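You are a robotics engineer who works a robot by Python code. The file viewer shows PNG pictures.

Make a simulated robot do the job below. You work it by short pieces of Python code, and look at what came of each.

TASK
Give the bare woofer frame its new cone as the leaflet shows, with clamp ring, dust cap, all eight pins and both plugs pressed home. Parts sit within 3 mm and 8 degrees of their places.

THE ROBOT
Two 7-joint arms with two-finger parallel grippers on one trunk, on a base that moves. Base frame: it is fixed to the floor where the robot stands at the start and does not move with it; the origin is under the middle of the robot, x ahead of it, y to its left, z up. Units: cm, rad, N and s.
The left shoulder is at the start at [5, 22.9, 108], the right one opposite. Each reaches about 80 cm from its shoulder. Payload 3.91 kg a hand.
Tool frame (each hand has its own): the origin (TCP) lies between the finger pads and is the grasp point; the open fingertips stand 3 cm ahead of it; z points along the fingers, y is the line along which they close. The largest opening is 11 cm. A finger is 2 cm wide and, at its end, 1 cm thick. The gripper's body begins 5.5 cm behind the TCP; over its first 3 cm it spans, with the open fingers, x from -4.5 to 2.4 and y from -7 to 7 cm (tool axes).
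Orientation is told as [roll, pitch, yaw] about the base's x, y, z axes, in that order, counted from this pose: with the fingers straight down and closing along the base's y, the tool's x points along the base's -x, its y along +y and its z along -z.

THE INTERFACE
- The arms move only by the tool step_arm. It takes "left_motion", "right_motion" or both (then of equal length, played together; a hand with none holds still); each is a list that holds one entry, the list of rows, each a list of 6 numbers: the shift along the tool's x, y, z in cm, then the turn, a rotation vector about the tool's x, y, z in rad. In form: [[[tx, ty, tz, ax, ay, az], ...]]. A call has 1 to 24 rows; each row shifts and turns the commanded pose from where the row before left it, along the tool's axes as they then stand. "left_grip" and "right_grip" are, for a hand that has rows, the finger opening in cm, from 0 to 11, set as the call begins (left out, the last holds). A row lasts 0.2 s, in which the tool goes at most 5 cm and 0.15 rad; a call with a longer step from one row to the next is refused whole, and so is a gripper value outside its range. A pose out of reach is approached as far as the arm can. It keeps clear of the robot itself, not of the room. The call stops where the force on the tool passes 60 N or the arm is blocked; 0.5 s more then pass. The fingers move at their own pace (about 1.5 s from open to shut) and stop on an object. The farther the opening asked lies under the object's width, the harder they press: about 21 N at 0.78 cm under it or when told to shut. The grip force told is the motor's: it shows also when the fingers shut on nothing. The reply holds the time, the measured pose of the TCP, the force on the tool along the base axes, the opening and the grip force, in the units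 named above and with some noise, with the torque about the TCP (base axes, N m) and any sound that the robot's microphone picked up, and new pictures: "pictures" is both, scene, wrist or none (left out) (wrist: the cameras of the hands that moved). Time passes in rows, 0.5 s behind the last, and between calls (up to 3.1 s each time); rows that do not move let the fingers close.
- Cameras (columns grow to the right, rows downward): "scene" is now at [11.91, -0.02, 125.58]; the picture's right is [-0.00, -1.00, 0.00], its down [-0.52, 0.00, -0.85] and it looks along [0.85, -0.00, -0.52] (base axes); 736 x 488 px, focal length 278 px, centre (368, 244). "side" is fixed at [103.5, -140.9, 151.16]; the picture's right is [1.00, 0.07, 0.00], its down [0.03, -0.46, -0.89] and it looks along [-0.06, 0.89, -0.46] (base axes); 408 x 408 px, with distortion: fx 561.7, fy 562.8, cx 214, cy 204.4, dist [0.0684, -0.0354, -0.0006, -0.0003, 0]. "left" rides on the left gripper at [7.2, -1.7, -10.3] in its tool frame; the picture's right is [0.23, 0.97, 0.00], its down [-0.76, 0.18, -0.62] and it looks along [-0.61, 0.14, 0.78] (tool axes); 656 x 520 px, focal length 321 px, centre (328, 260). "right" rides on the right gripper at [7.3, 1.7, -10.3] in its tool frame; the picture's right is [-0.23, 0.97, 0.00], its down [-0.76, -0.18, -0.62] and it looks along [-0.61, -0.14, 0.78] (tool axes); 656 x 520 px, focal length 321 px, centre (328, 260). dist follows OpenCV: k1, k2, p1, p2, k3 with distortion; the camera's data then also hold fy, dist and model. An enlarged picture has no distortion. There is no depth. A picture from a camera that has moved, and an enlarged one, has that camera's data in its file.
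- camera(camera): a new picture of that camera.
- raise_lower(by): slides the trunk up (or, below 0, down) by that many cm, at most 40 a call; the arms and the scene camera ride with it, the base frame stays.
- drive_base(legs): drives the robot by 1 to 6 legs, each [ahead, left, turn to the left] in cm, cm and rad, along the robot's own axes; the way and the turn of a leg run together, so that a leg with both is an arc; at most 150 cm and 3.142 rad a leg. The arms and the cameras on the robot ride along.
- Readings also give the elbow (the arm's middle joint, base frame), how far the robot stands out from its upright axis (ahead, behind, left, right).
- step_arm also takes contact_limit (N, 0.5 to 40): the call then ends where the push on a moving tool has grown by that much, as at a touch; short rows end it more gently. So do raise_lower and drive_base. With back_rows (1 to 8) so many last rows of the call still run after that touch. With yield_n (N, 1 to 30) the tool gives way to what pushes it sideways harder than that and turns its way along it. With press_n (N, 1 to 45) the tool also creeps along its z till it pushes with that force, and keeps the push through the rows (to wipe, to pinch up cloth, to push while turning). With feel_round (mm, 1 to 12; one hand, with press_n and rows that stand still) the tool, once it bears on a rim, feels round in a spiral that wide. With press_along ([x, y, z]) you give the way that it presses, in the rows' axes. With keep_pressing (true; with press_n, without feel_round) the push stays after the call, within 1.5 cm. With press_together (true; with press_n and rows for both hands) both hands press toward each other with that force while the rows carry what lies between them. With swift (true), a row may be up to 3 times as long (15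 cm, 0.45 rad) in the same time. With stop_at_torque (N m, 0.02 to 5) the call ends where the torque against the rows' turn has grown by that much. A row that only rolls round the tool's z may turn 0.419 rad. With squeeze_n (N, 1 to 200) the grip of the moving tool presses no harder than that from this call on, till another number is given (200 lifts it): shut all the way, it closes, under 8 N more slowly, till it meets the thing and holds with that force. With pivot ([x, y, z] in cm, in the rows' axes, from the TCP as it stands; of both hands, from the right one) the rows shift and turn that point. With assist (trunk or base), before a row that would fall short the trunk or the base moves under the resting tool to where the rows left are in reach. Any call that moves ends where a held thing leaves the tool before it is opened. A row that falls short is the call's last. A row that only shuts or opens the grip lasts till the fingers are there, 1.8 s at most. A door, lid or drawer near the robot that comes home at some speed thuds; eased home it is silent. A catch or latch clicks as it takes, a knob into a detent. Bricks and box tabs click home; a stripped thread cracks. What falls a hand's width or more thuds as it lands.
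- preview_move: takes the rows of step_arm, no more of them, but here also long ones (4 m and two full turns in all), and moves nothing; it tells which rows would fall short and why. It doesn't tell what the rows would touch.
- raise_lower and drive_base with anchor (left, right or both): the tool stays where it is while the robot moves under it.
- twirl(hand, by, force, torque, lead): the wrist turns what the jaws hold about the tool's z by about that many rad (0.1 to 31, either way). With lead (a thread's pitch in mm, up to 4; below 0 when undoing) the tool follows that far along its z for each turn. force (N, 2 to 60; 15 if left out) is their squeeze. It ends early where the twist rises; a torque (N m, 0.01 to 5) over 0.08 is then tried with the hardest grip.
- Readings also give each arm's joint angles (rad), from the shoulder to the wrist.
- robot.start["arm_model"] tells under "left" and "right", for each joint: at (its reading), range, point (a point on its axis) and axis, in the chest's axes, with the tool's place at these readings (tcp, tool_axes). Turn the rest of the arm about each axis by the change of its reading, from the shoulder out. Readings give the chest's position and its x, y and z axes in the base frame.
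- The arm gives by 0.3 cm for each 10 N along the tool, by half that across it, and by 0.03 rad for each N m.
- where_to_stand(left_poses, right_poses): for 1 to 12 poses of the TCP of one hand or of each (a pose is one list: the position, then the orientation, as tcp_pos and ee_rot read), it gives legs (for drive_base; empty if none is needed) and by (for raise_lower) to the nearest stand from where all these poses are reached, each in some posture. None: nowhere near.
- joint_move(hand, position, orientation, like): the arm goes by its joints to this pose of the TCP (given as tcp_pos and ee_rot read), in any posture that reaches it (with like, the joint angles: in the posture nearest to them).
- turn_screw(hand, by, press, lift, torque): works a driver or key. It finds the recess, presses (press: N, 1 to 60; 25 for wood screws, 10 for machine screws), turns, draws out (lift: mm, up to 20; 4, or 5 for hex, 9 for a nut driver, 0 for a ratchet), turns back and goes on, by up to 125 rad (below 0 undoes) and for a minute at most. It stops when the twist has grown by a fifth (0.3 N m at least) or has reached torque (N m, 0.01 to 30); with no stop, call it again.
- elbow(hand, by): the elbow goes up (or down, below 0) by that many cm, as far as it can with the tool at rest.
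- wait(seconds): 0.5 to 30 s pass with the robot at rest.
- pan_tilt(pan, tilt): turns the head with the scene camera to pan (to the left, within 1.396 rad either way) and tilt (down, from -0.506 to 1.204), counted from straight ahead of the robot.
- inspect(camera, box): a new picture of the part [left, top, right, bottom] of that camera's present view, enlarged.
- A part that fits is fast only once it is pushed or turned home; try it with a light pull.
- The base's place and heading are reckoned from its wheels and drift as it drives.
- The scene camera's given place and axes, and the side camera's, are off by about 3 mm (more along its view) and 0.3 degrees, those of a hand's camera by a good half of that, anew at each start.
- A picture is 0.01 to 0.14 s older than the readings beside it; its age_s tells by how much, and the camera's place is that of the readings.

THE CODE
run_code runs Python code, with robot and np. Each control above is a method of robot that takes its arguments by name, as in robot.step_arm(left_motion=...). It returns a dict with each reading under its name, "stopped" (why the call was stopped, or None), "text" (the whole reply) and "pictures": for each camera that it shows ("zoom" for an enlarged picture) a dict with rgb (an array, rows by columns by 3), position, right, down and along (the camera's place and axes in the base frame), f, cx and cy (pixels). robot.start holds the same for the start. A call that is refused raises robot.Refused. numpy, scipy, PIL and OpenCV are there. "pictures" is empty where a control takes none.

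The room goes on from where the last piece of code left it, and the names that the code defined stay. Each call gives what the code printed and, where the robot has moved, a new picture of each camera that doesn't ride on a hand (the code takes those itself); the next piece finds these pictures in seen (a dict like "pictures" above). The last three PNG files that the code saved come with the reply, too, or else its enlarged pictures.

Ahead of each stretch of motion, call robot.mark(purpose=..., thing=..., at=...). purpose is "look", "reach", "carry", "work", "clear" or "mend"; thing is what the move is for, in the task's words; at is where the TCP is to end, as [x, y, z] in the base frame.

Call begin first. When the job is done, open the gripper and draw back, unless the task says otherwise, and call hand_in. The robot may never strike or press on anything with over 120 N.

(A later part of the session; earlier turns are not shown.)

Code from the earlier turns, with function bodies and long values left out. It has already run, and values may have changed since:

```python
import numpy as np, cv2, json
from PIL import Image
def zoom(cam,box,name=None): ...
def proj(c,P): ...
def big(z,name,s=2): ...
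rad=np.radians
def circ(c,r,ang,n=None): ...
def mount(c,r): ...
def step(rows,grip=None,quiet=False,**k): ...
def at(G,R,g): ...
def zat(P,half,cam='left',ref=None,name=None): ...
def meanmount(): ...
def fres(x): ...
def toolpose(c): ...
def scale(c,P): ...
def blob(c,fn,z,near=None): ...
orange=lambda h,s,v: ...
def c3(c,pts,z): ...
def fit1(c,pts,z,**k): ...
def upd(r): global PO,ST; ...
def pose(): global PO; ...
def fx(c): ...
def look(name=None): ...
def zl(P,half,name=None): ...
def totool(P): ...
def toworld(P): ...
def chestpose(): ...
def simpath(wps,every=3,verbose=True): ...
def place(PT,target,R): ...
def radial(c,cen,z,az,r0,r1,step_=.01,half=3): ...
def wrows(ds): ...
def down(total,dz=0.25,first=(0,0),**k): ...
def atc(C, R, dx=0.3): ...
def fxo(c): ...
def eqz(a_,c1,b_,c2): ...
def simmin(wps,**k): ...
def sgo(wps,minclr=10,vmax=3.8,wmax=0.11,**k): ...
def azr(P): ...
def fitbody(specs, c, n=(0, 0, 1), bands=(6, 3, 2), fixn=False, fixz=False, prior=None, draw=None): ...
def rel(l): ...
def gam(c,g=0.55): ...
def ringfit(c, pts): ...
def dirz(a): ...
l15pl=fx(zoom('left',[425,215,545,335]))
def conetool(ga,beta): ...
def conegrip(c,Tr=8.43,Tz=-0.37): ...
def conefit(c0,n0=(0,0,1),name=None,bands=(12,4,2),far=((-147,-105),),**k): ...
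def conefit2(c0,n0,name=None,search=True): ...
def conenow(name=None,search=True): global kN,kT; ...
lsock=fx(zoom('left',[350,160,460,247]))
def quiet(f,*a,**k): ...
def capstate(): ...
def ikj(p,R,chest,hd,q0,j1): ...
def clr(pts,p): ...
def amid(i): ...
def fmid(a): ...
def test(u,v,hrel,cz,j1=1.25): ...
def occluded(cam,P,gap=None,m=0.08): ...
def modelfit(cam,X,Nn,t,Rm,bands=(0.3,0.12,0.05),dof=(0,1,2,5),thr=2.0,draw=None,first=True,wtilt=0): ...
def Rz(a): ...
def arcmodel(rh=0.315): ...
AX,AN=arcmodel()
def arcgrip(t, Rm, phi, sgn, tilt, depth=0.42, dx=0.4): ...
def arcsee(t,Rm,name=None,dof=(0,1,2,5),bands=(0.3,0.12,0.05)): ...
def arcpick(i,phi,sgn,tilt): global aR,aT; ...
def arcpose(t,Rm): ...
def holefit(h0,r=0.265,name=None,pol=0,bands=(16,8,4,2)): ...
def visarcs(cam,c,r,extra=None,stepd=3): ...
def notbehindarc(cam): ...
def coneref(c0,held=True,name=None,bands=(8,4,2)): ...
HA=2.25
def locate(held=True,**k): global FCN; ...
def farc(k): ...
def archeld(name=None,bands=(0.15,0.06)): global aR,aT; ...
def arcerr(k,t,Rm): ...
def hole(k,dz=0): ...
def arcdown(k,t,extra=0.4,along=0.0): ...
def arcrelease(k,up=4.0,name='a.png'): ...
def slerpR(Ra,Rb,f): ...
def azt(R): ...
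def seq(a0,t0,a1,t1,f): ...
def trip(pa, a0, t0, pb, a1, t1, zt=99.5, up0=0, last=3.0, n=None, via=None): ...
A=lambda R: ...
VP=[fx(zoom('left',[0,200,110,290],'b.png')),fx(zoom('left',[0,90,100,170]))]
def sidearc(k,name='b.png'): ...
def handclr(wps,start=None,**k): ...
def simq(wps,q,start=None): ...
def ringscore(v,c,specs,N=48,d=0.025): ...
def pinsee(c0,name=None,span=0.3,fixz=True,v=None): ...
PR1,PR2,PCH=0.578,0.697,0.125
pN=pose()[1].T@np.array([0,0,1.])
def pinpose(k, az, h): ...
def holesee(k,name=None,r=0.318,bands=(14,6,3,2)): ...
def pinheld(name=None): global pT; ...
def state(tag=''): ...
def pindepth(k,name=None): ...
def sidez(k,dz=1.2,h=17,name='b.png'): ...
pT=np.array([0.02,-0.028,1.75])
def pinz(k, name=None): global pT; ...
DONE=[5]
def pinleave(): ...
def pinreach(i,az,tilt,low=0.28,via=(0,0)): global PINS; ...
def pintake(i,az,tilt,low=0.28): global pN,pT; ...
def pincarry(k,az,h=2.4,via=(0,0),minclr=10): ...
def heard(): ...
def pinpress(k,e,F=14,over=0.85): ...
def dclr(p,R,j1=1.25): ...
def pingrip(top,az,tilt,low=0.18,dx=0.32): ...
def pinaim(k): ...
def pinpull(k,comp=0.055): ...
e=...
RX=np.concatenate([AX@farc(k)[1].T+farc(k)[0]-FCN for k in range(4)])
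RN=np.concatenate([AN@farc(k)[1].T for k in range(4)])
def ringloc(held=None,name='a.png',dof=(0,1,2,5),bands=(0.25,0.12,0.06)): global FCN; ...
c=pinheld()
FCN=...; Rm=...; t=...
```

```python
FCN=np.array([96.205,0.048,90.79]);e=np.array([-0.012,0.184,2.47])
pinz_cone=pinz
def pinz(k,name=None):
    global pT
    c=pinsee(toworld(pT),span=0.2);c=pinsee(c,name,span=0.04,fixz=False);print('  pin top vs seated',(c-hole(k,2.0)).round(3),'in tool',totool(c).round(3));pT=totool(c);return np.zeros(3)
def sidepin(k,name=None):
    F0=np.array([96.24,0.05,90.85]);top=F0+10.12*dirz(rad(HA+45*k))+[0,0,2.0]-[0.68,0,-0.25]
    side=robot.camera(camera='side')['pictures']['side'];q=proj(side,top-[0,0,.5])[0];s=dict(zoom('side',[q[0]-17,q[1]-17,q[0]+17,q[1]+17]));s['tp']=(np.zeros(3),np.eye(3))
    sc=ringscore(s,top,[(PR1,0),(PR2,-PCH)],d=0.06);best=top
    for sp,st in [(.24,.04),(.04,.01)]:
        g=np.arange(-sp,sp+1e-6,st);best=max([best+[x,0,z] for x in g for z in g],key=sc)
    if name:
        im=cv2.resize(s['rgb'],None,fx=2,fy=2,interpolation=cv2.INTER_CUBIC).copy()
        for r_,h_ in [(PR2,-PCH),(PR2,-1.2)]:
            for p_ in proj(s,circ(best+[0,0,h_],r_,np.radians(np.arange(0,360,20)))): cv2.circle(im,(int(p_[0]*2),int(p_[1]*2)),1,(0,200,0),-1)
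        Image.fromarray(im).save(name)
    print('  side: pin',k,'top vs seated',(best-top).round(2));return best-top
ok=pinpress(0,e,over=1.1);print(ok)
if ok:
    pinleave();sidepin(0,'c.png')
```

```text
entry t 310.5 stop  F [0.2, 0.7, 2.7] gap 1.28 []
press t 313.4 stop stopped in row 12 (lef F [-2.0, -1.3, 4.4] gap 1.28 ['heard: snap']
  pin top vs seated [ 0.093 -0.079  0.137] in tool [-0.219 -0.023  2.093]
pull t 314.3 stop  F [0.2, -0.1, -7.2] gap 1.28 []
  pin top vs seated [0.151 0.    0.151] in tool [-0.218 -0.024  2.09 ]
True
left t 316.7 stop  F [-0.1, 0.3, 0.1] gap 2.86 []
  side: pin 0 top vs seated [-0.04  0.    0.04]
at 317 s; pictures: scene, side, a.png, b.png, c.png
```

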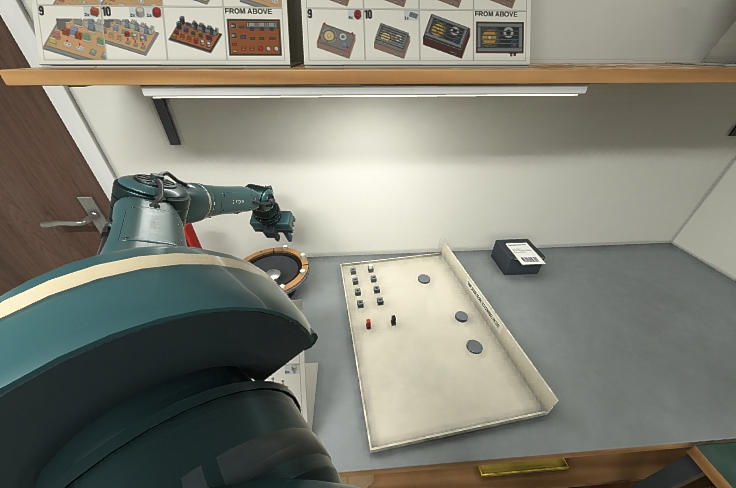

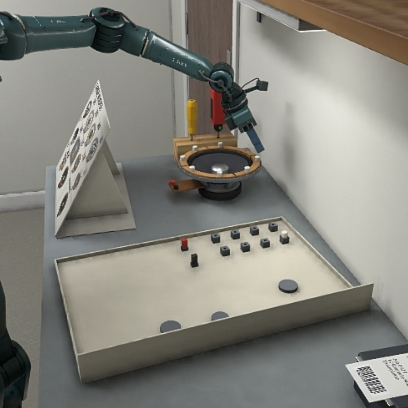

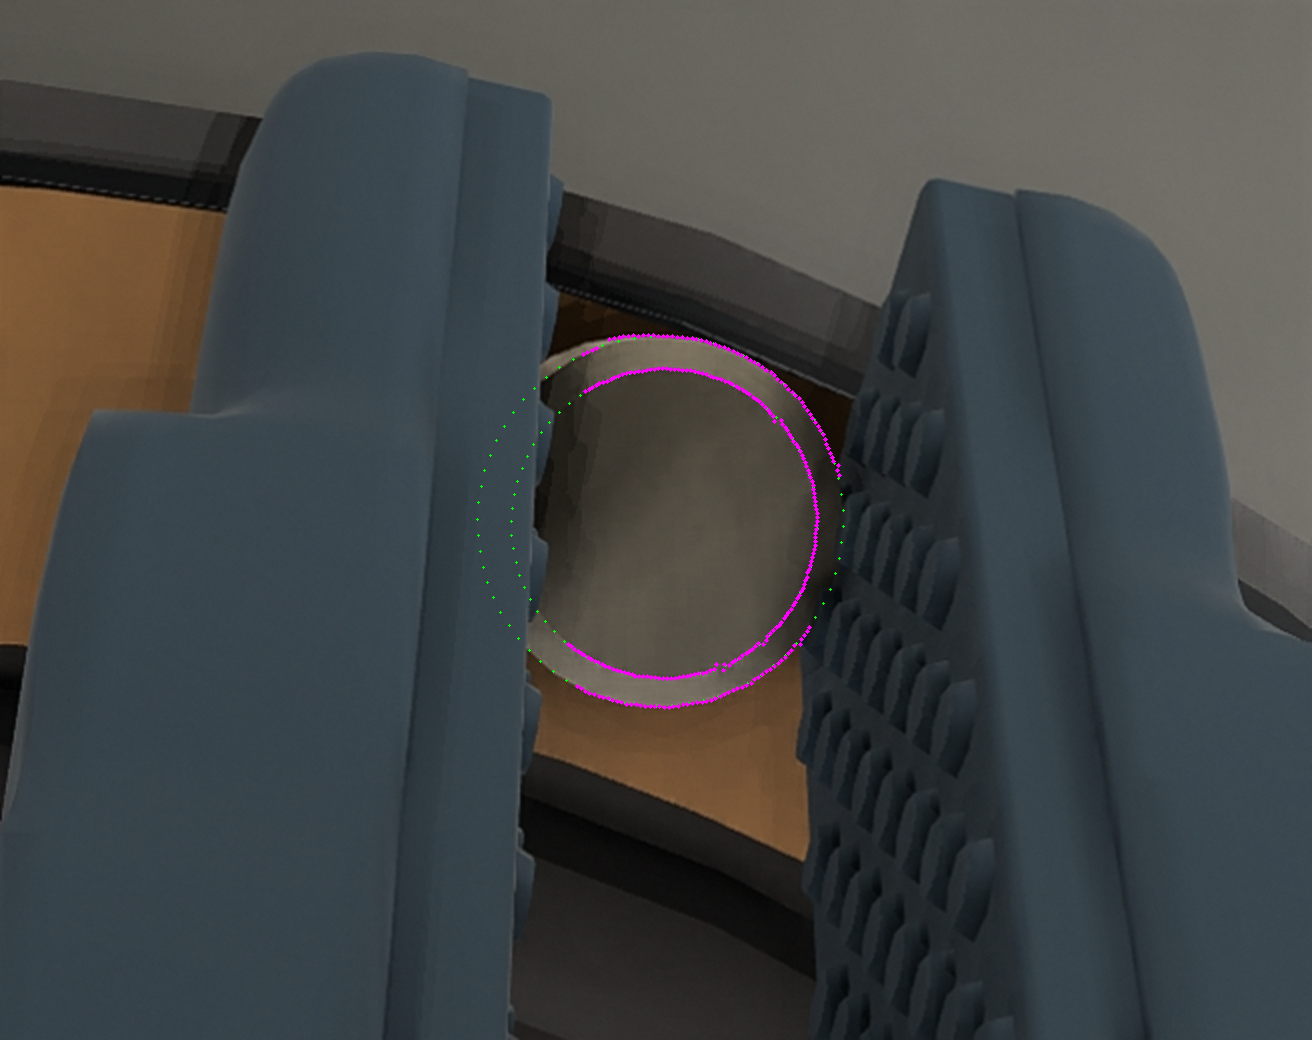

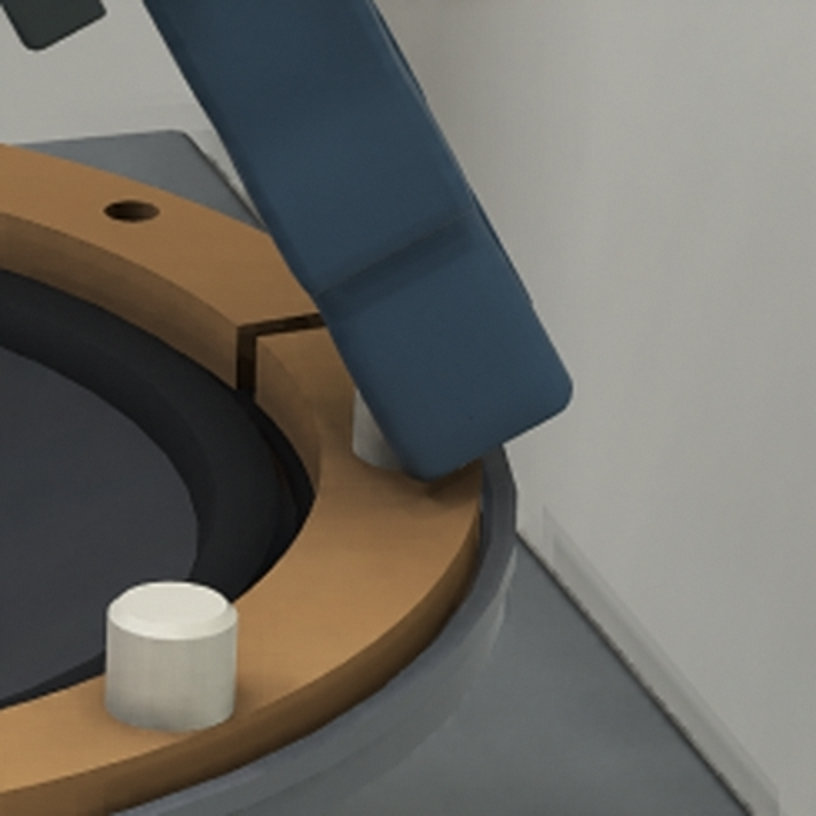

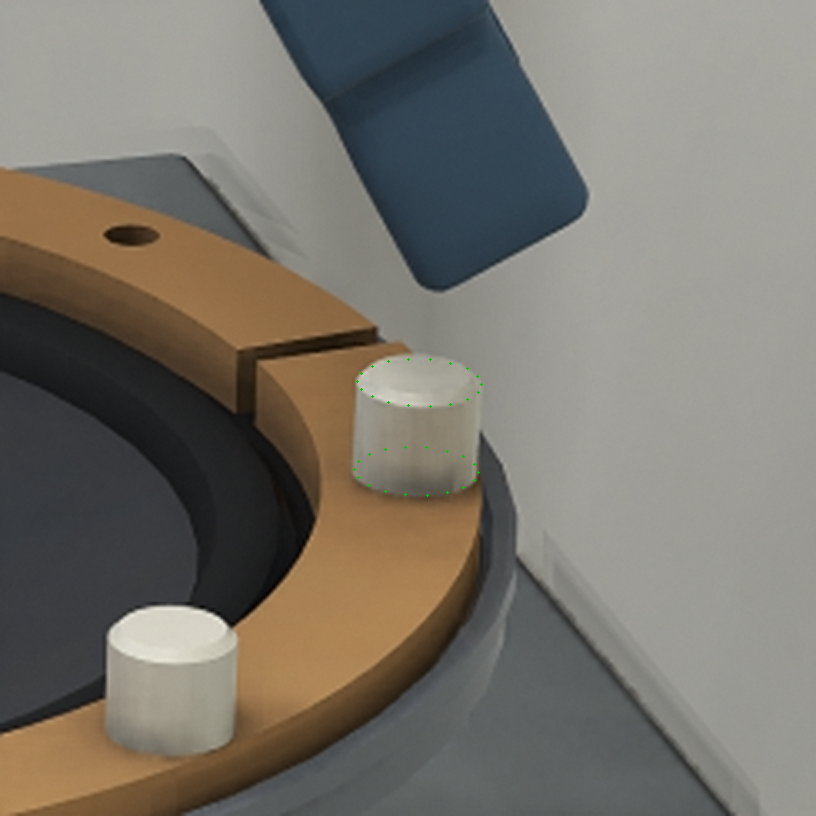

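```python
def pinaim(k):
    global FCN
    c=pinheld();res=[]
    for z0 in (90.76,90.86):
        FCN=np.array([96.25,0.05,z0]);t,Rm=ringloc(c,dof=(0,1,5));h0=t+Rm@(hole(k,.8)-FCN);res.append(h0);print('  z',z0,'hole',h0.round(3))
        for j in ((k-1)%8,(k+1)%8):
            g=t+Rm@(hole(j,2.0)-FCN)
            try:
                if not occluded(look(),g)[0]: print('   pin',j,(pinsee(g,span=.2)-g).round(3))
            except Exception as ex: print('   pin',j,'not seen')
    h0=np.mean(res,0);FCN=h0-10.12*dirz(rad(HA+45*k))-[0,0,.8]
    p,R=pose();n=R@pN;e=c-1.9*n-h0;e[2]=c[2]-h0[2]-1.2;print('  error',e.round(3),'lean',n.round(3));sidez(k,2.0);return e
FCN=np.array([96.25,0.03,90.85])
pinreach(7,rad(8),rad(34),low=.1);pintake(7,rad(8),rad(34),low=.1);Image.open('a.png').save('c.png');e=pincarry(1,rad(8),minclr=9.5)
```

```text
hand clearance: leaflet 26.2, drivers 19.6, deepest u 102.9
  sim err 0.00 clr 10.5 dmax 57.3 rows 10 q [ 1.11  0.96 -1.6   0.84 -2.04  0.67  0.98]
over pin t 319.3 stop  F [-0.3, -0.6, 0.0] gap 2.86 []
  pin [112.761 -26.438  85.31 ] vs guess [ 0.07 -0.17  0.  ] by size z 85.27
  before grip, in tool [-0.225  0.048  2.212] [-0.252  0.054  2.253]
grip t 321.0 stop  F [0.7, -0.4, -0.9] gap 1.29 []
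  in tool [-0.252 -0.026  2.231] [-0.267 -0.022  2.255]
  hand clearance: leaflet 26.0, drivers 10.7, deepest u 101.2
  sim err 0.00 clr 9.8 dmax 58.0 rows 14 q [ 1.11  1.62 -1.81  0.92 -0.98  0.46 -0.16]
over hole t 324.7 stop  F [0.3, 1.0, -0.1] gap 1.29 []
  pin in tool [-0.252 -0.03   2.248] free [-0.28  -0.022  2.3  ]
  model [96.29   0.004 90.76 ] az 0.19 normal [0. 0. 1.] n 118 med 0.0109
  z 90.76 hole [103.135   7.458  91.56 ]
   pin 0 [ 0.025 -0.052  0.   ]
  model [96.257  0.065 90.86 ] az 0.01 normal [0. 0. 1.] n 114 med 0.0069
  z 90.86 hole [103.126   7.497  91.66 ]
   pin 0 [ 0.03  -0.033  0.   ]
  error [-0.142  0.065  2.437] lean [-0.001 -0.     1.   ]
at 325 s; pictures: scene, side, c.png, a.png, b.png
```

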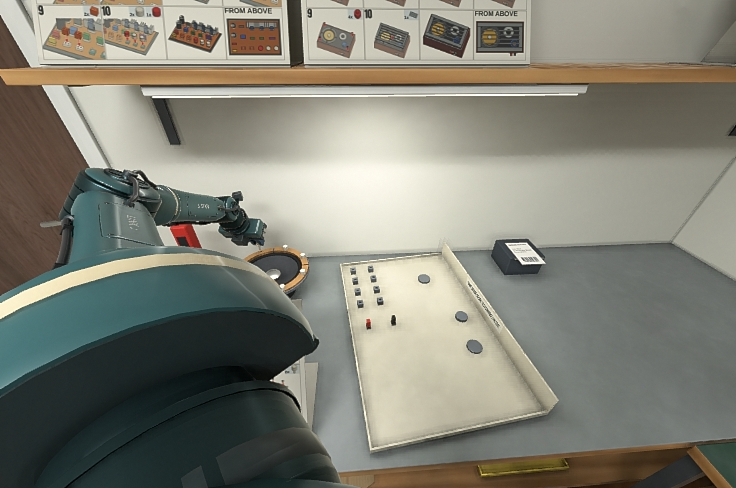

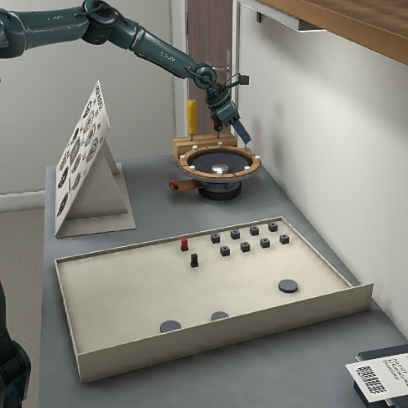

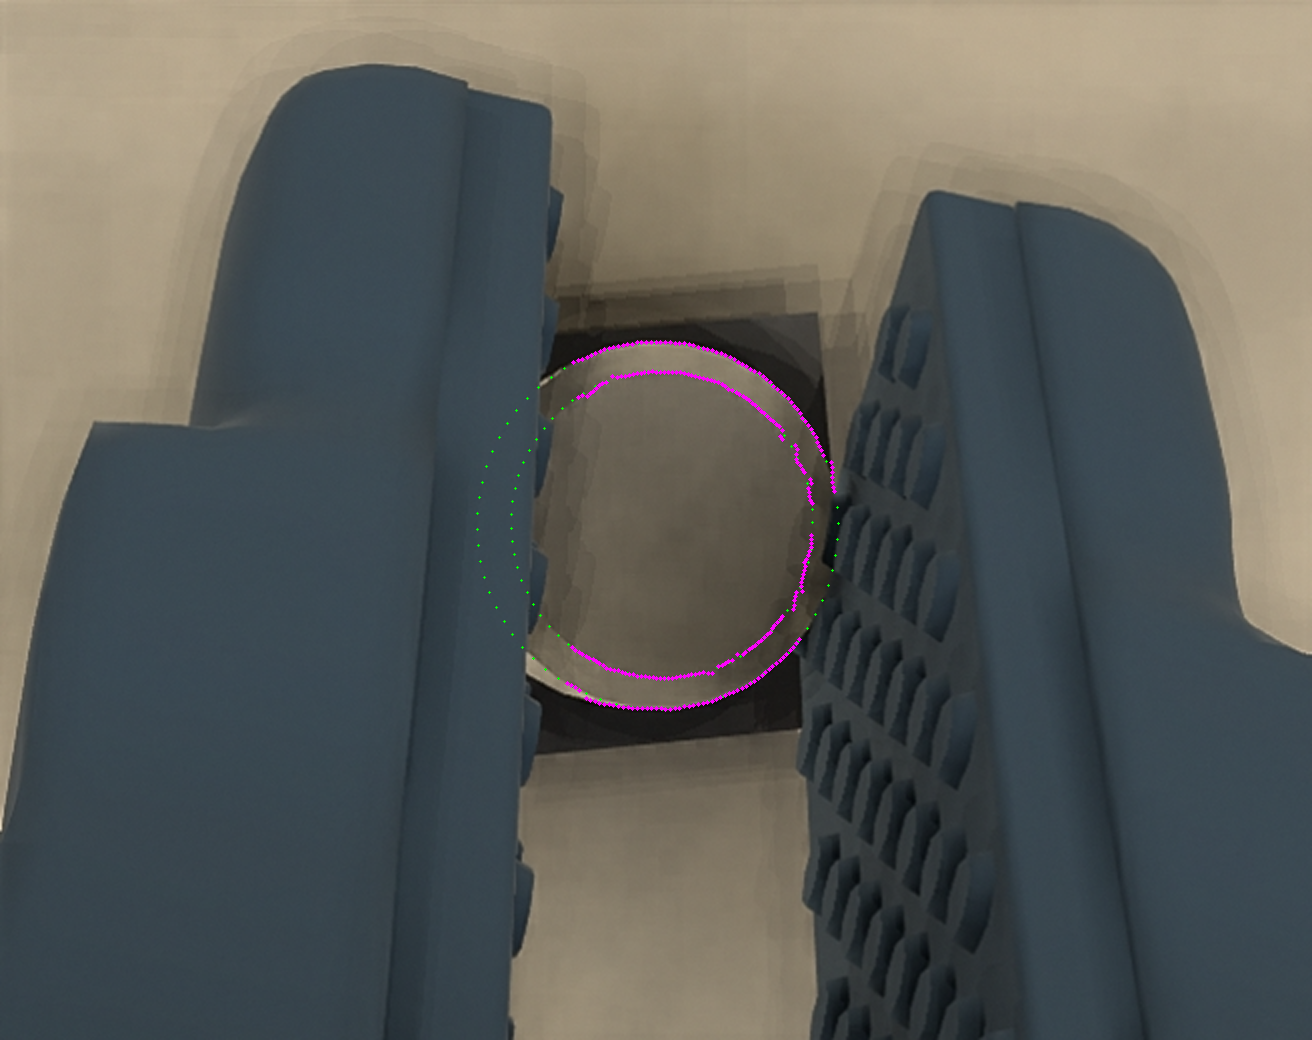

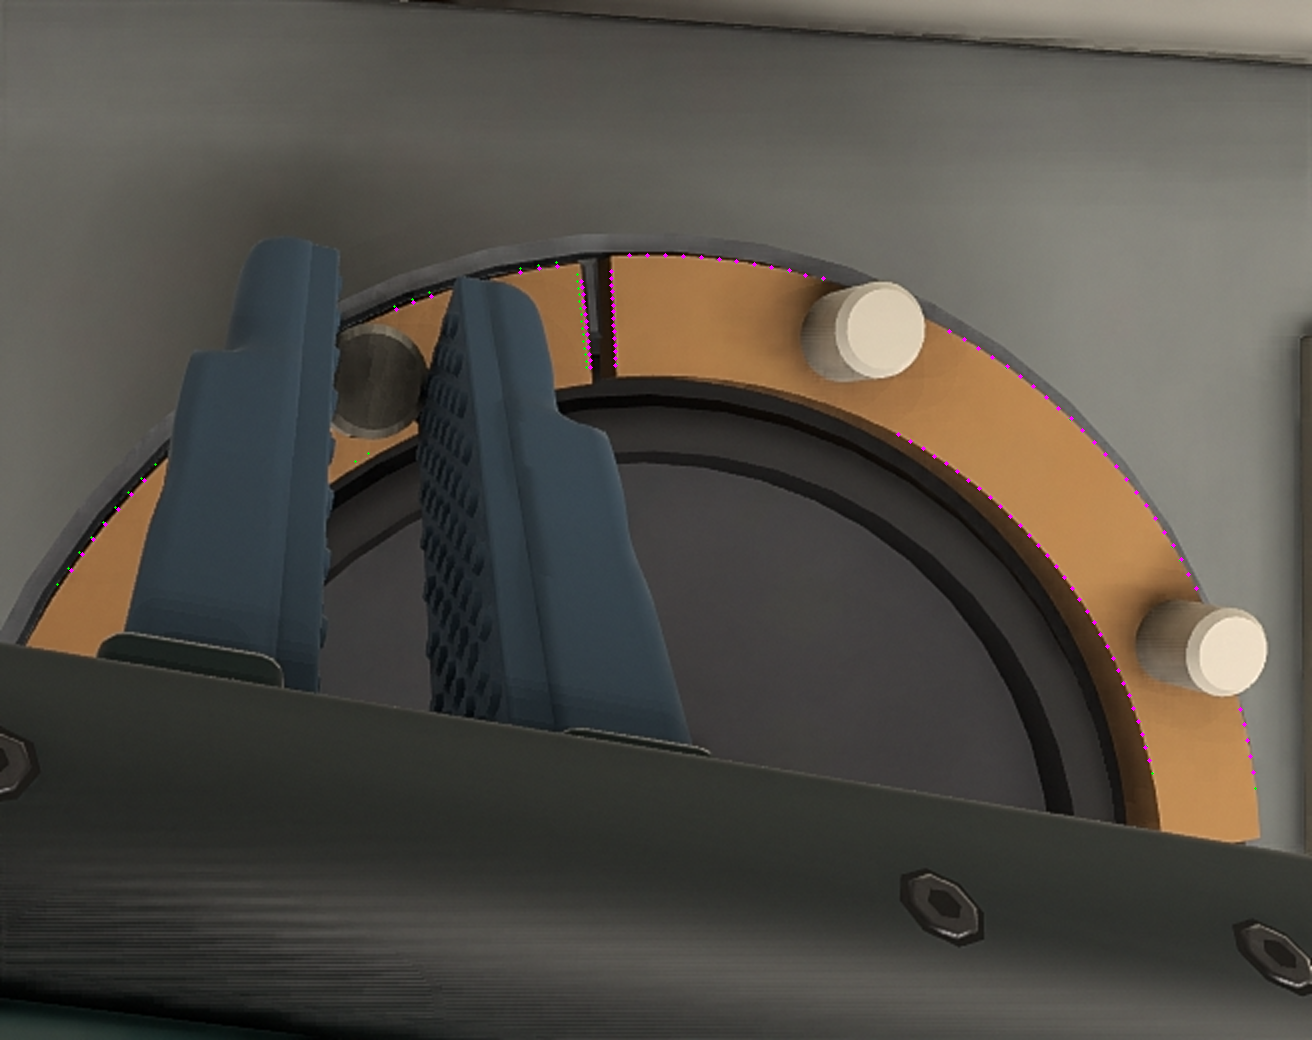

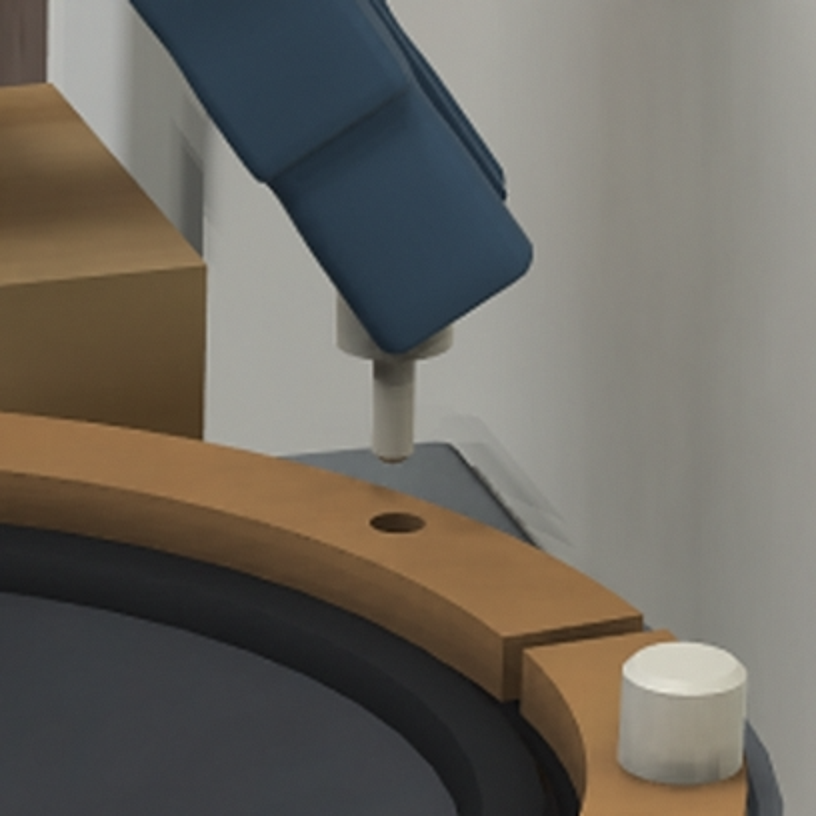

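```python
c=pinheld();F_=FCN.copy()
for z0 in (90.78,90.86):
    FCN=F_.copy();FCN[2]=z0
    p0_=pinsee(hole(0,2.0),span=.2);p7_=pinsee(hole(7,2.0),span=.2);d=(p0_-p7_)
    h1=p0_+Rz(rad(45))@d/np.linalg.norm(d)*7.746
    tF,RF=farc(0);ref=look();P=AX@RF.T+tF;q=proj(ref,P);ok=~occluded(ref,P)&(q[:,1]<330);x0,y0=np.maximum(q[ok].min(0)-15,0);x1,y1=q[ok].max(0)+15
    v=fx(zoom('left',[x0,y0,x1,y1]));cam=v['position']
    for dz in (0,-1.2):
        Q=cam+(P-cam)*((c[2]+dz-cam[2])/(P[:,2]-cam[2]))[:,None];ok&=np.linalg.norm(Q[:,:2]-c[:2],axis=1)>.8
    t,Rm=modelfit(v,AX[ok],AN[ok],tF,RF,bands=(.15,.08),dof=(0,1),draw='a.png');hh=t+Rm@(RF.T@(hole(1,.8)-tF))
    print(z0,'chord',np.linalg.norm(d).round(3),'e to rim hole',(c-h1).round(3),'e to arc hole',(c-hh).round(3))
FCN=F_
```

```text
pin in tool [-0.25  -0.031  2.249] free [-0.279 -0.022  2.299]
  model [99.71   9.318 91.58 ] az 69.75 normal [0. 0. 1.] n 28 med 0.0038
90.78 chord 7.806 e to rim hole [-0.216  0.106  2.467] e to arc hole [-0.141  0.147  3.667]
  model [99.696  9.339 91.66 ] az 69.75 normal [0. 0. 1.] n 30 med 0.0038
90.86 chord 7.769 e to rim hole [-0.194  0.067  2.387] e to arc hole [-0.127  0.126  3.587]
at 325 s; pictures: a.png
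```

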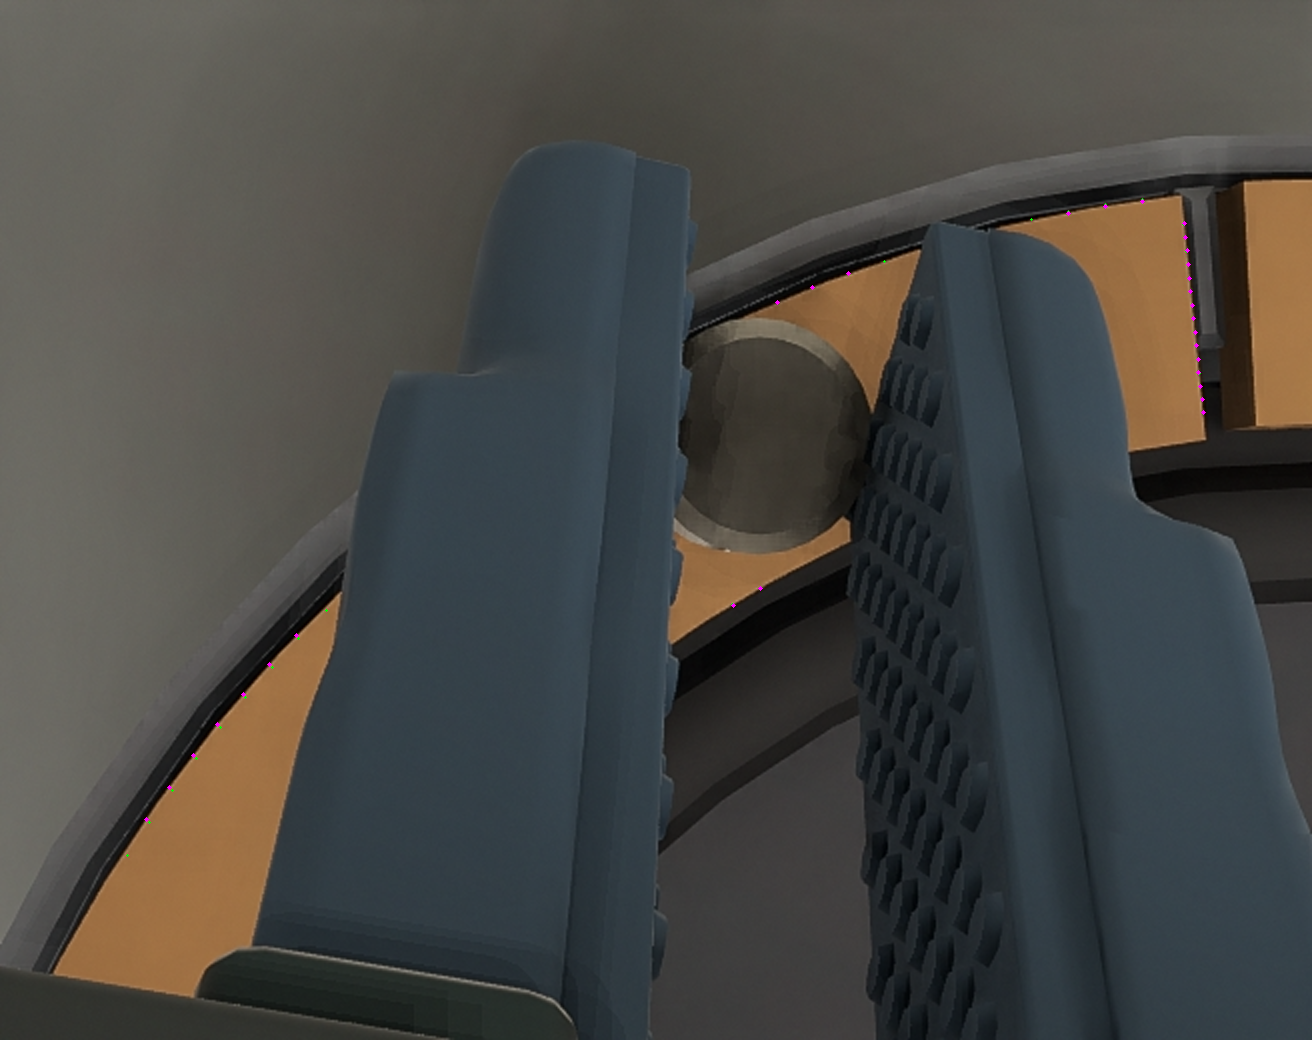

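```python
e=np.array([-0.11,0.105,2.40])
ok=pinpress(1,e,over=1.15);print(ok)
if ok:
    pinleave();sidepin(1,'c.png')
    for k in (0,2,3,4,5,6,7): sidepin(k)
```

```text
entry t 325.8 stop  F [0.5, -0.5, 2.4] gap 1.29 []
press t 328.9 stop stopped in row 13 (lef F [-1.0, -0.4, 3.8] gap 1.29 ['heard: snap']
  pin top vs seated [-0.091 -0.111  0.097] in tool [-0.242 -0.023  2.251]
pull t 329.7 stop  F [0.1, 1.7, -3.8] gap 1.29 []
  pin top vs seated [-0.065  0.001  0.104] in tool [-0.245 -0.024  2.247]
True
left t 332.0 stop  F [-1.4, 0.7, -0.9] gap 2.86 []
  side: pin 1 top vs seated [-0.1   0.    0.01]
  side: pin 0 top vs seated [-0.05  0.    0.04]
  side: pin 2 top vs seated [-0.13  0.    0.03]
  side: pin 3 top vs seated [-0.11  0.    0.  ]
  side: pin 4 top vs seated [-0.06  0.   -0.03]
  side: pin 5 top vs seated [ 0.02  0.   -0.03]
  side: pin 6 top vs seated [ 0.02  0.   -0.01]
  side: pin 7 top vs seated [-0.01  0.    0.01]
at 332 s; pictures: scene, side, a.png, b.png, c.png
```

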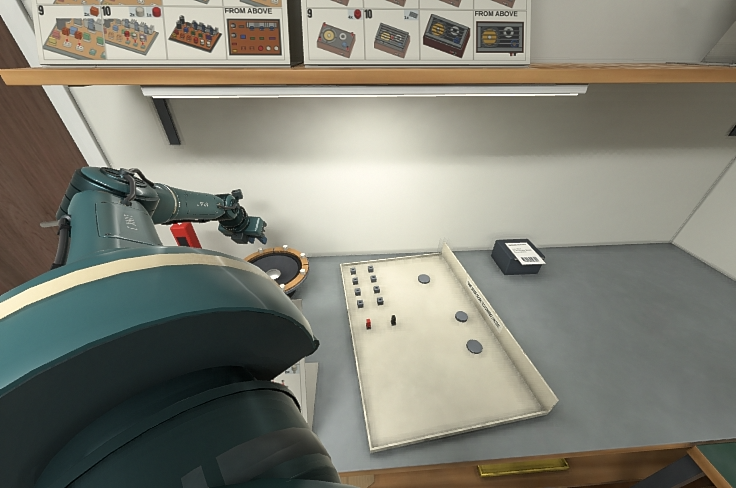

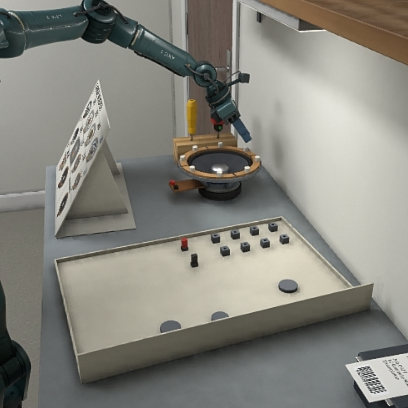

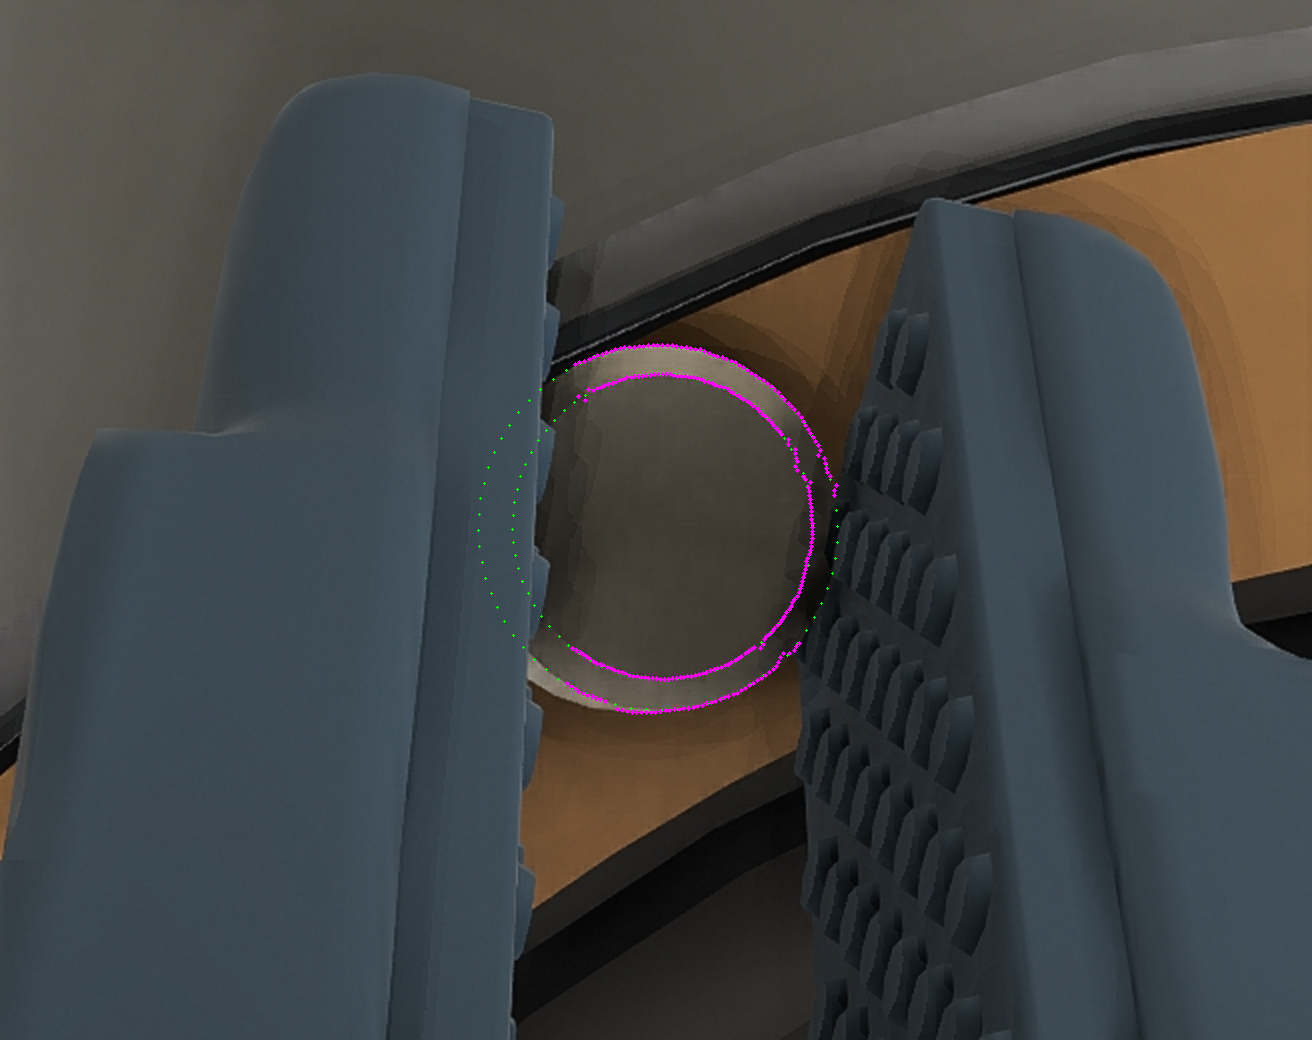

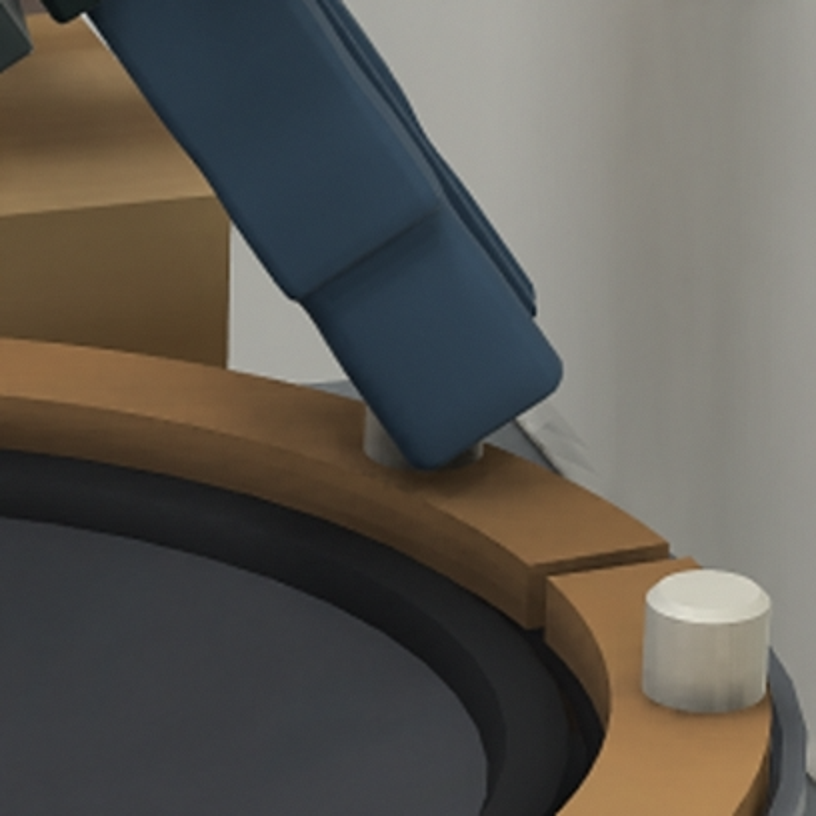

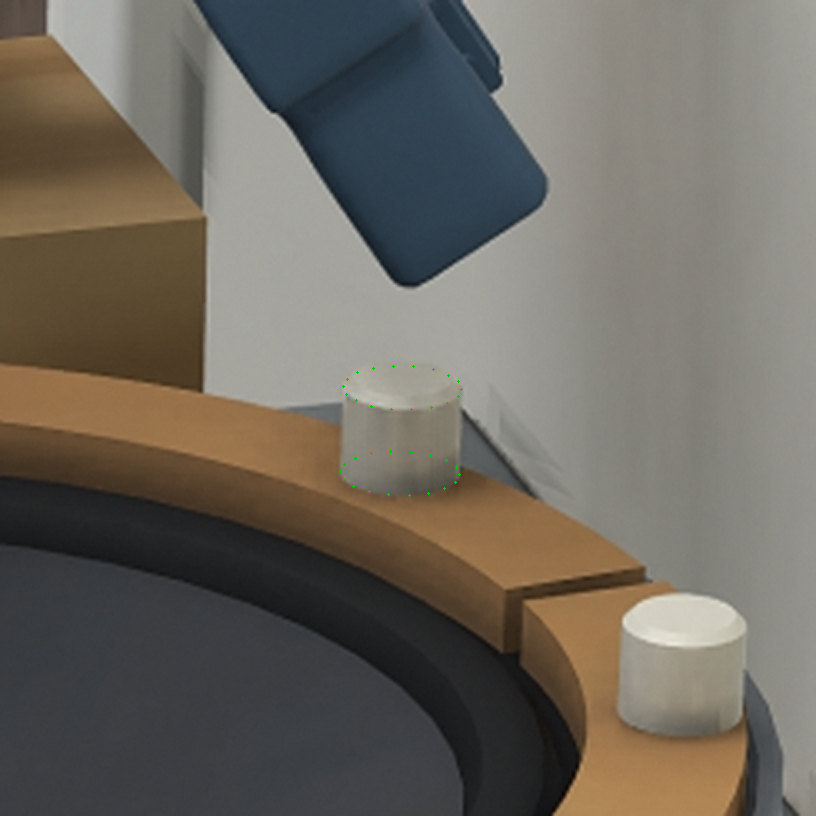

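```python
s1=zoom('side',[160,170,194,204]);big(s1,'a.png')
s2=zoom('side',[172,234,206,268]);big(s2,'b.png')
import os;print(os.getcwd(),[f for f in os.listdir('.')][:40])
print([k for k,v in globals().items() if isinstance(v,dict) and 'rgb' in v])
```

```text
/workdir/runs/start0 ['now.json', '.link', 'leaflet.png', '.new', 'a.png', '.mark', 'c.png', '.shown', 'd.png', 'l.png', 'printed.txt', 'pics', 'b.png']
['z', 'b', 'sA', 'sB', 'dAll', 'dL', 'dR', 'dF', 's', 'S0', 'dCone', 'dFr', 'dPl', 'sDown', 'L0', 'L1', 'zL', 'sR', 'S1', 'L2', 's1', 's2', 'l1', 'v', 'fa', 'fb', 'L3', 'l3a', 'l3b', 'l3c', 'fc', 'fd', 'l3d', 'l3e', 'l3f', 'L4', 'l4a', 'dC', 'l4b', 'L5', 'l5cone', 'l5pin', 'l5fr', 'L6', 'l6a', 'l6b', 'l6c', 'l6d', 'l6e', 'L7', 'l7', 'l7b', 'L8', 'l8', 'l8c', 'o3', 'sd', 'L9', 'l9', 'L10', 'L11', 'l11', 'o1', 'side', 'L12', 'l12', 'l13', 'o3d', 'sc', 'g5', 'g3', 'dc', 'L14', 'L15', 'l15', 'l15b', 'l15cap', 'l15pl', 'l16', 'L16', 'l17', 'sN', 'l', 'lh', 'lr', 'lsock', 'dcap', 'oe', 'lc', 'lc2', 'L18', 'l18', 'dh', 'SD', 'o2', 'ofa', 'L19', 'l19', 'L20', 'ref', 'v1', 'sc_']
at 332 s; pictures: a.png, b.png
```

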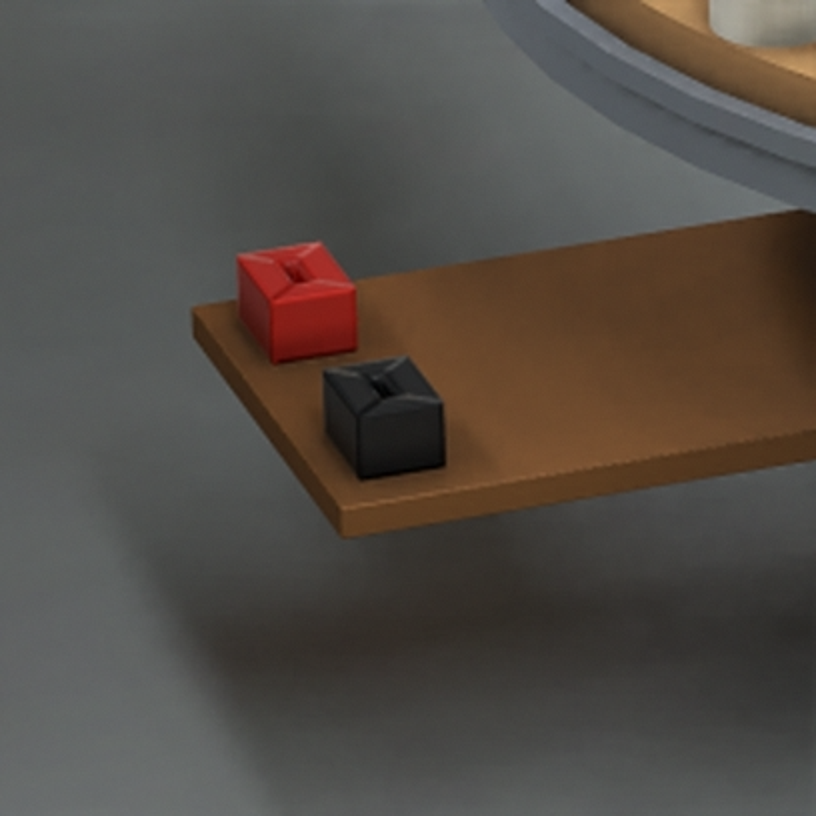

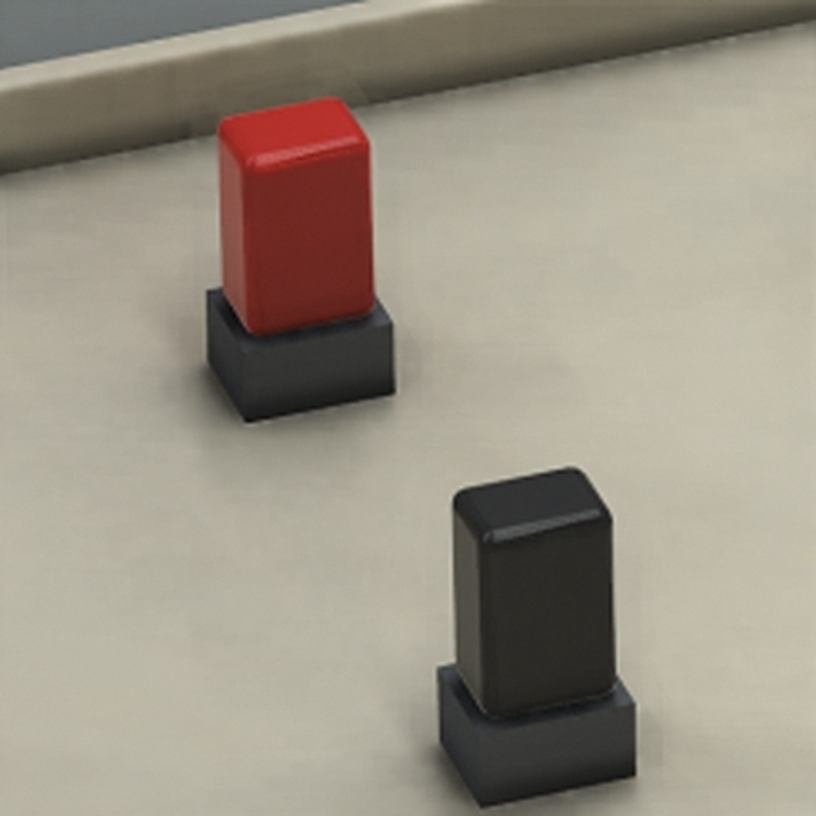

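View /workdir/runs/start0/leaflet.png

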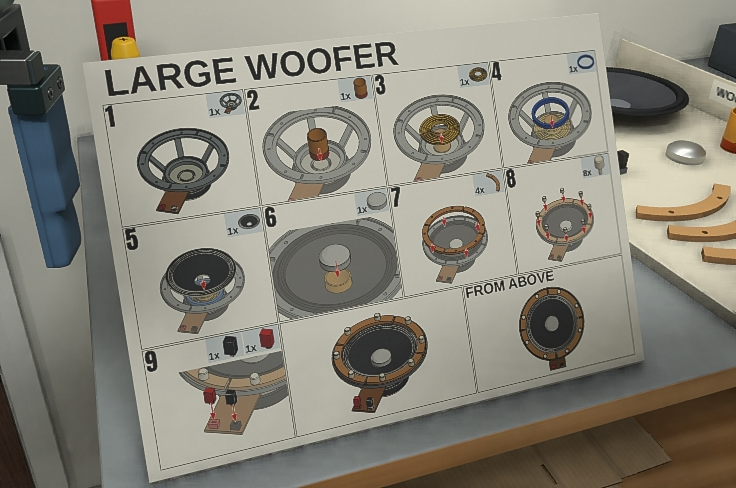

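```python
big(lsock,'a.png');big(l15pl,'b.png');print(lsock['position'],lsock.get('tp'),l15pl['position'])
ims=[v_['rgb'] for v_ in VP];print(len(ims),[np.round(v_['position'],1) for v_ in VP])
Image.fromarray(np.vstack([np.hstack([cv2.resize(i,(656,520)) for i in ims[:2]]),np.hstack([cv2.resize(i,(656,520)) for i in ims[3:5]])])).save('c.png')
```

```text
[ 91.88729743 -14.2974349  108.54357212] (array([88.38451429, -7.67669257, 98.15672981]), array([[ 0.70431405, -0.66174404,  0.25697575],
       [-0.70988729, -0.6558734 ,  0.25669069],
       [-0.00131998, -0.36321468, -0.93170454]])) [105.23923313 -50.64714405 103.23315354]
5 [array([ 82.8, -51. ,  99.1]), array([ 82.8, -51. ,  99.1]), array([100.1,  -9.7, 106.4]), array([100.1, -10. , 108.6]), array([104.1, -27.8, 100.2])]
at 332 s; pictures: a.png, b.png, c.png
```

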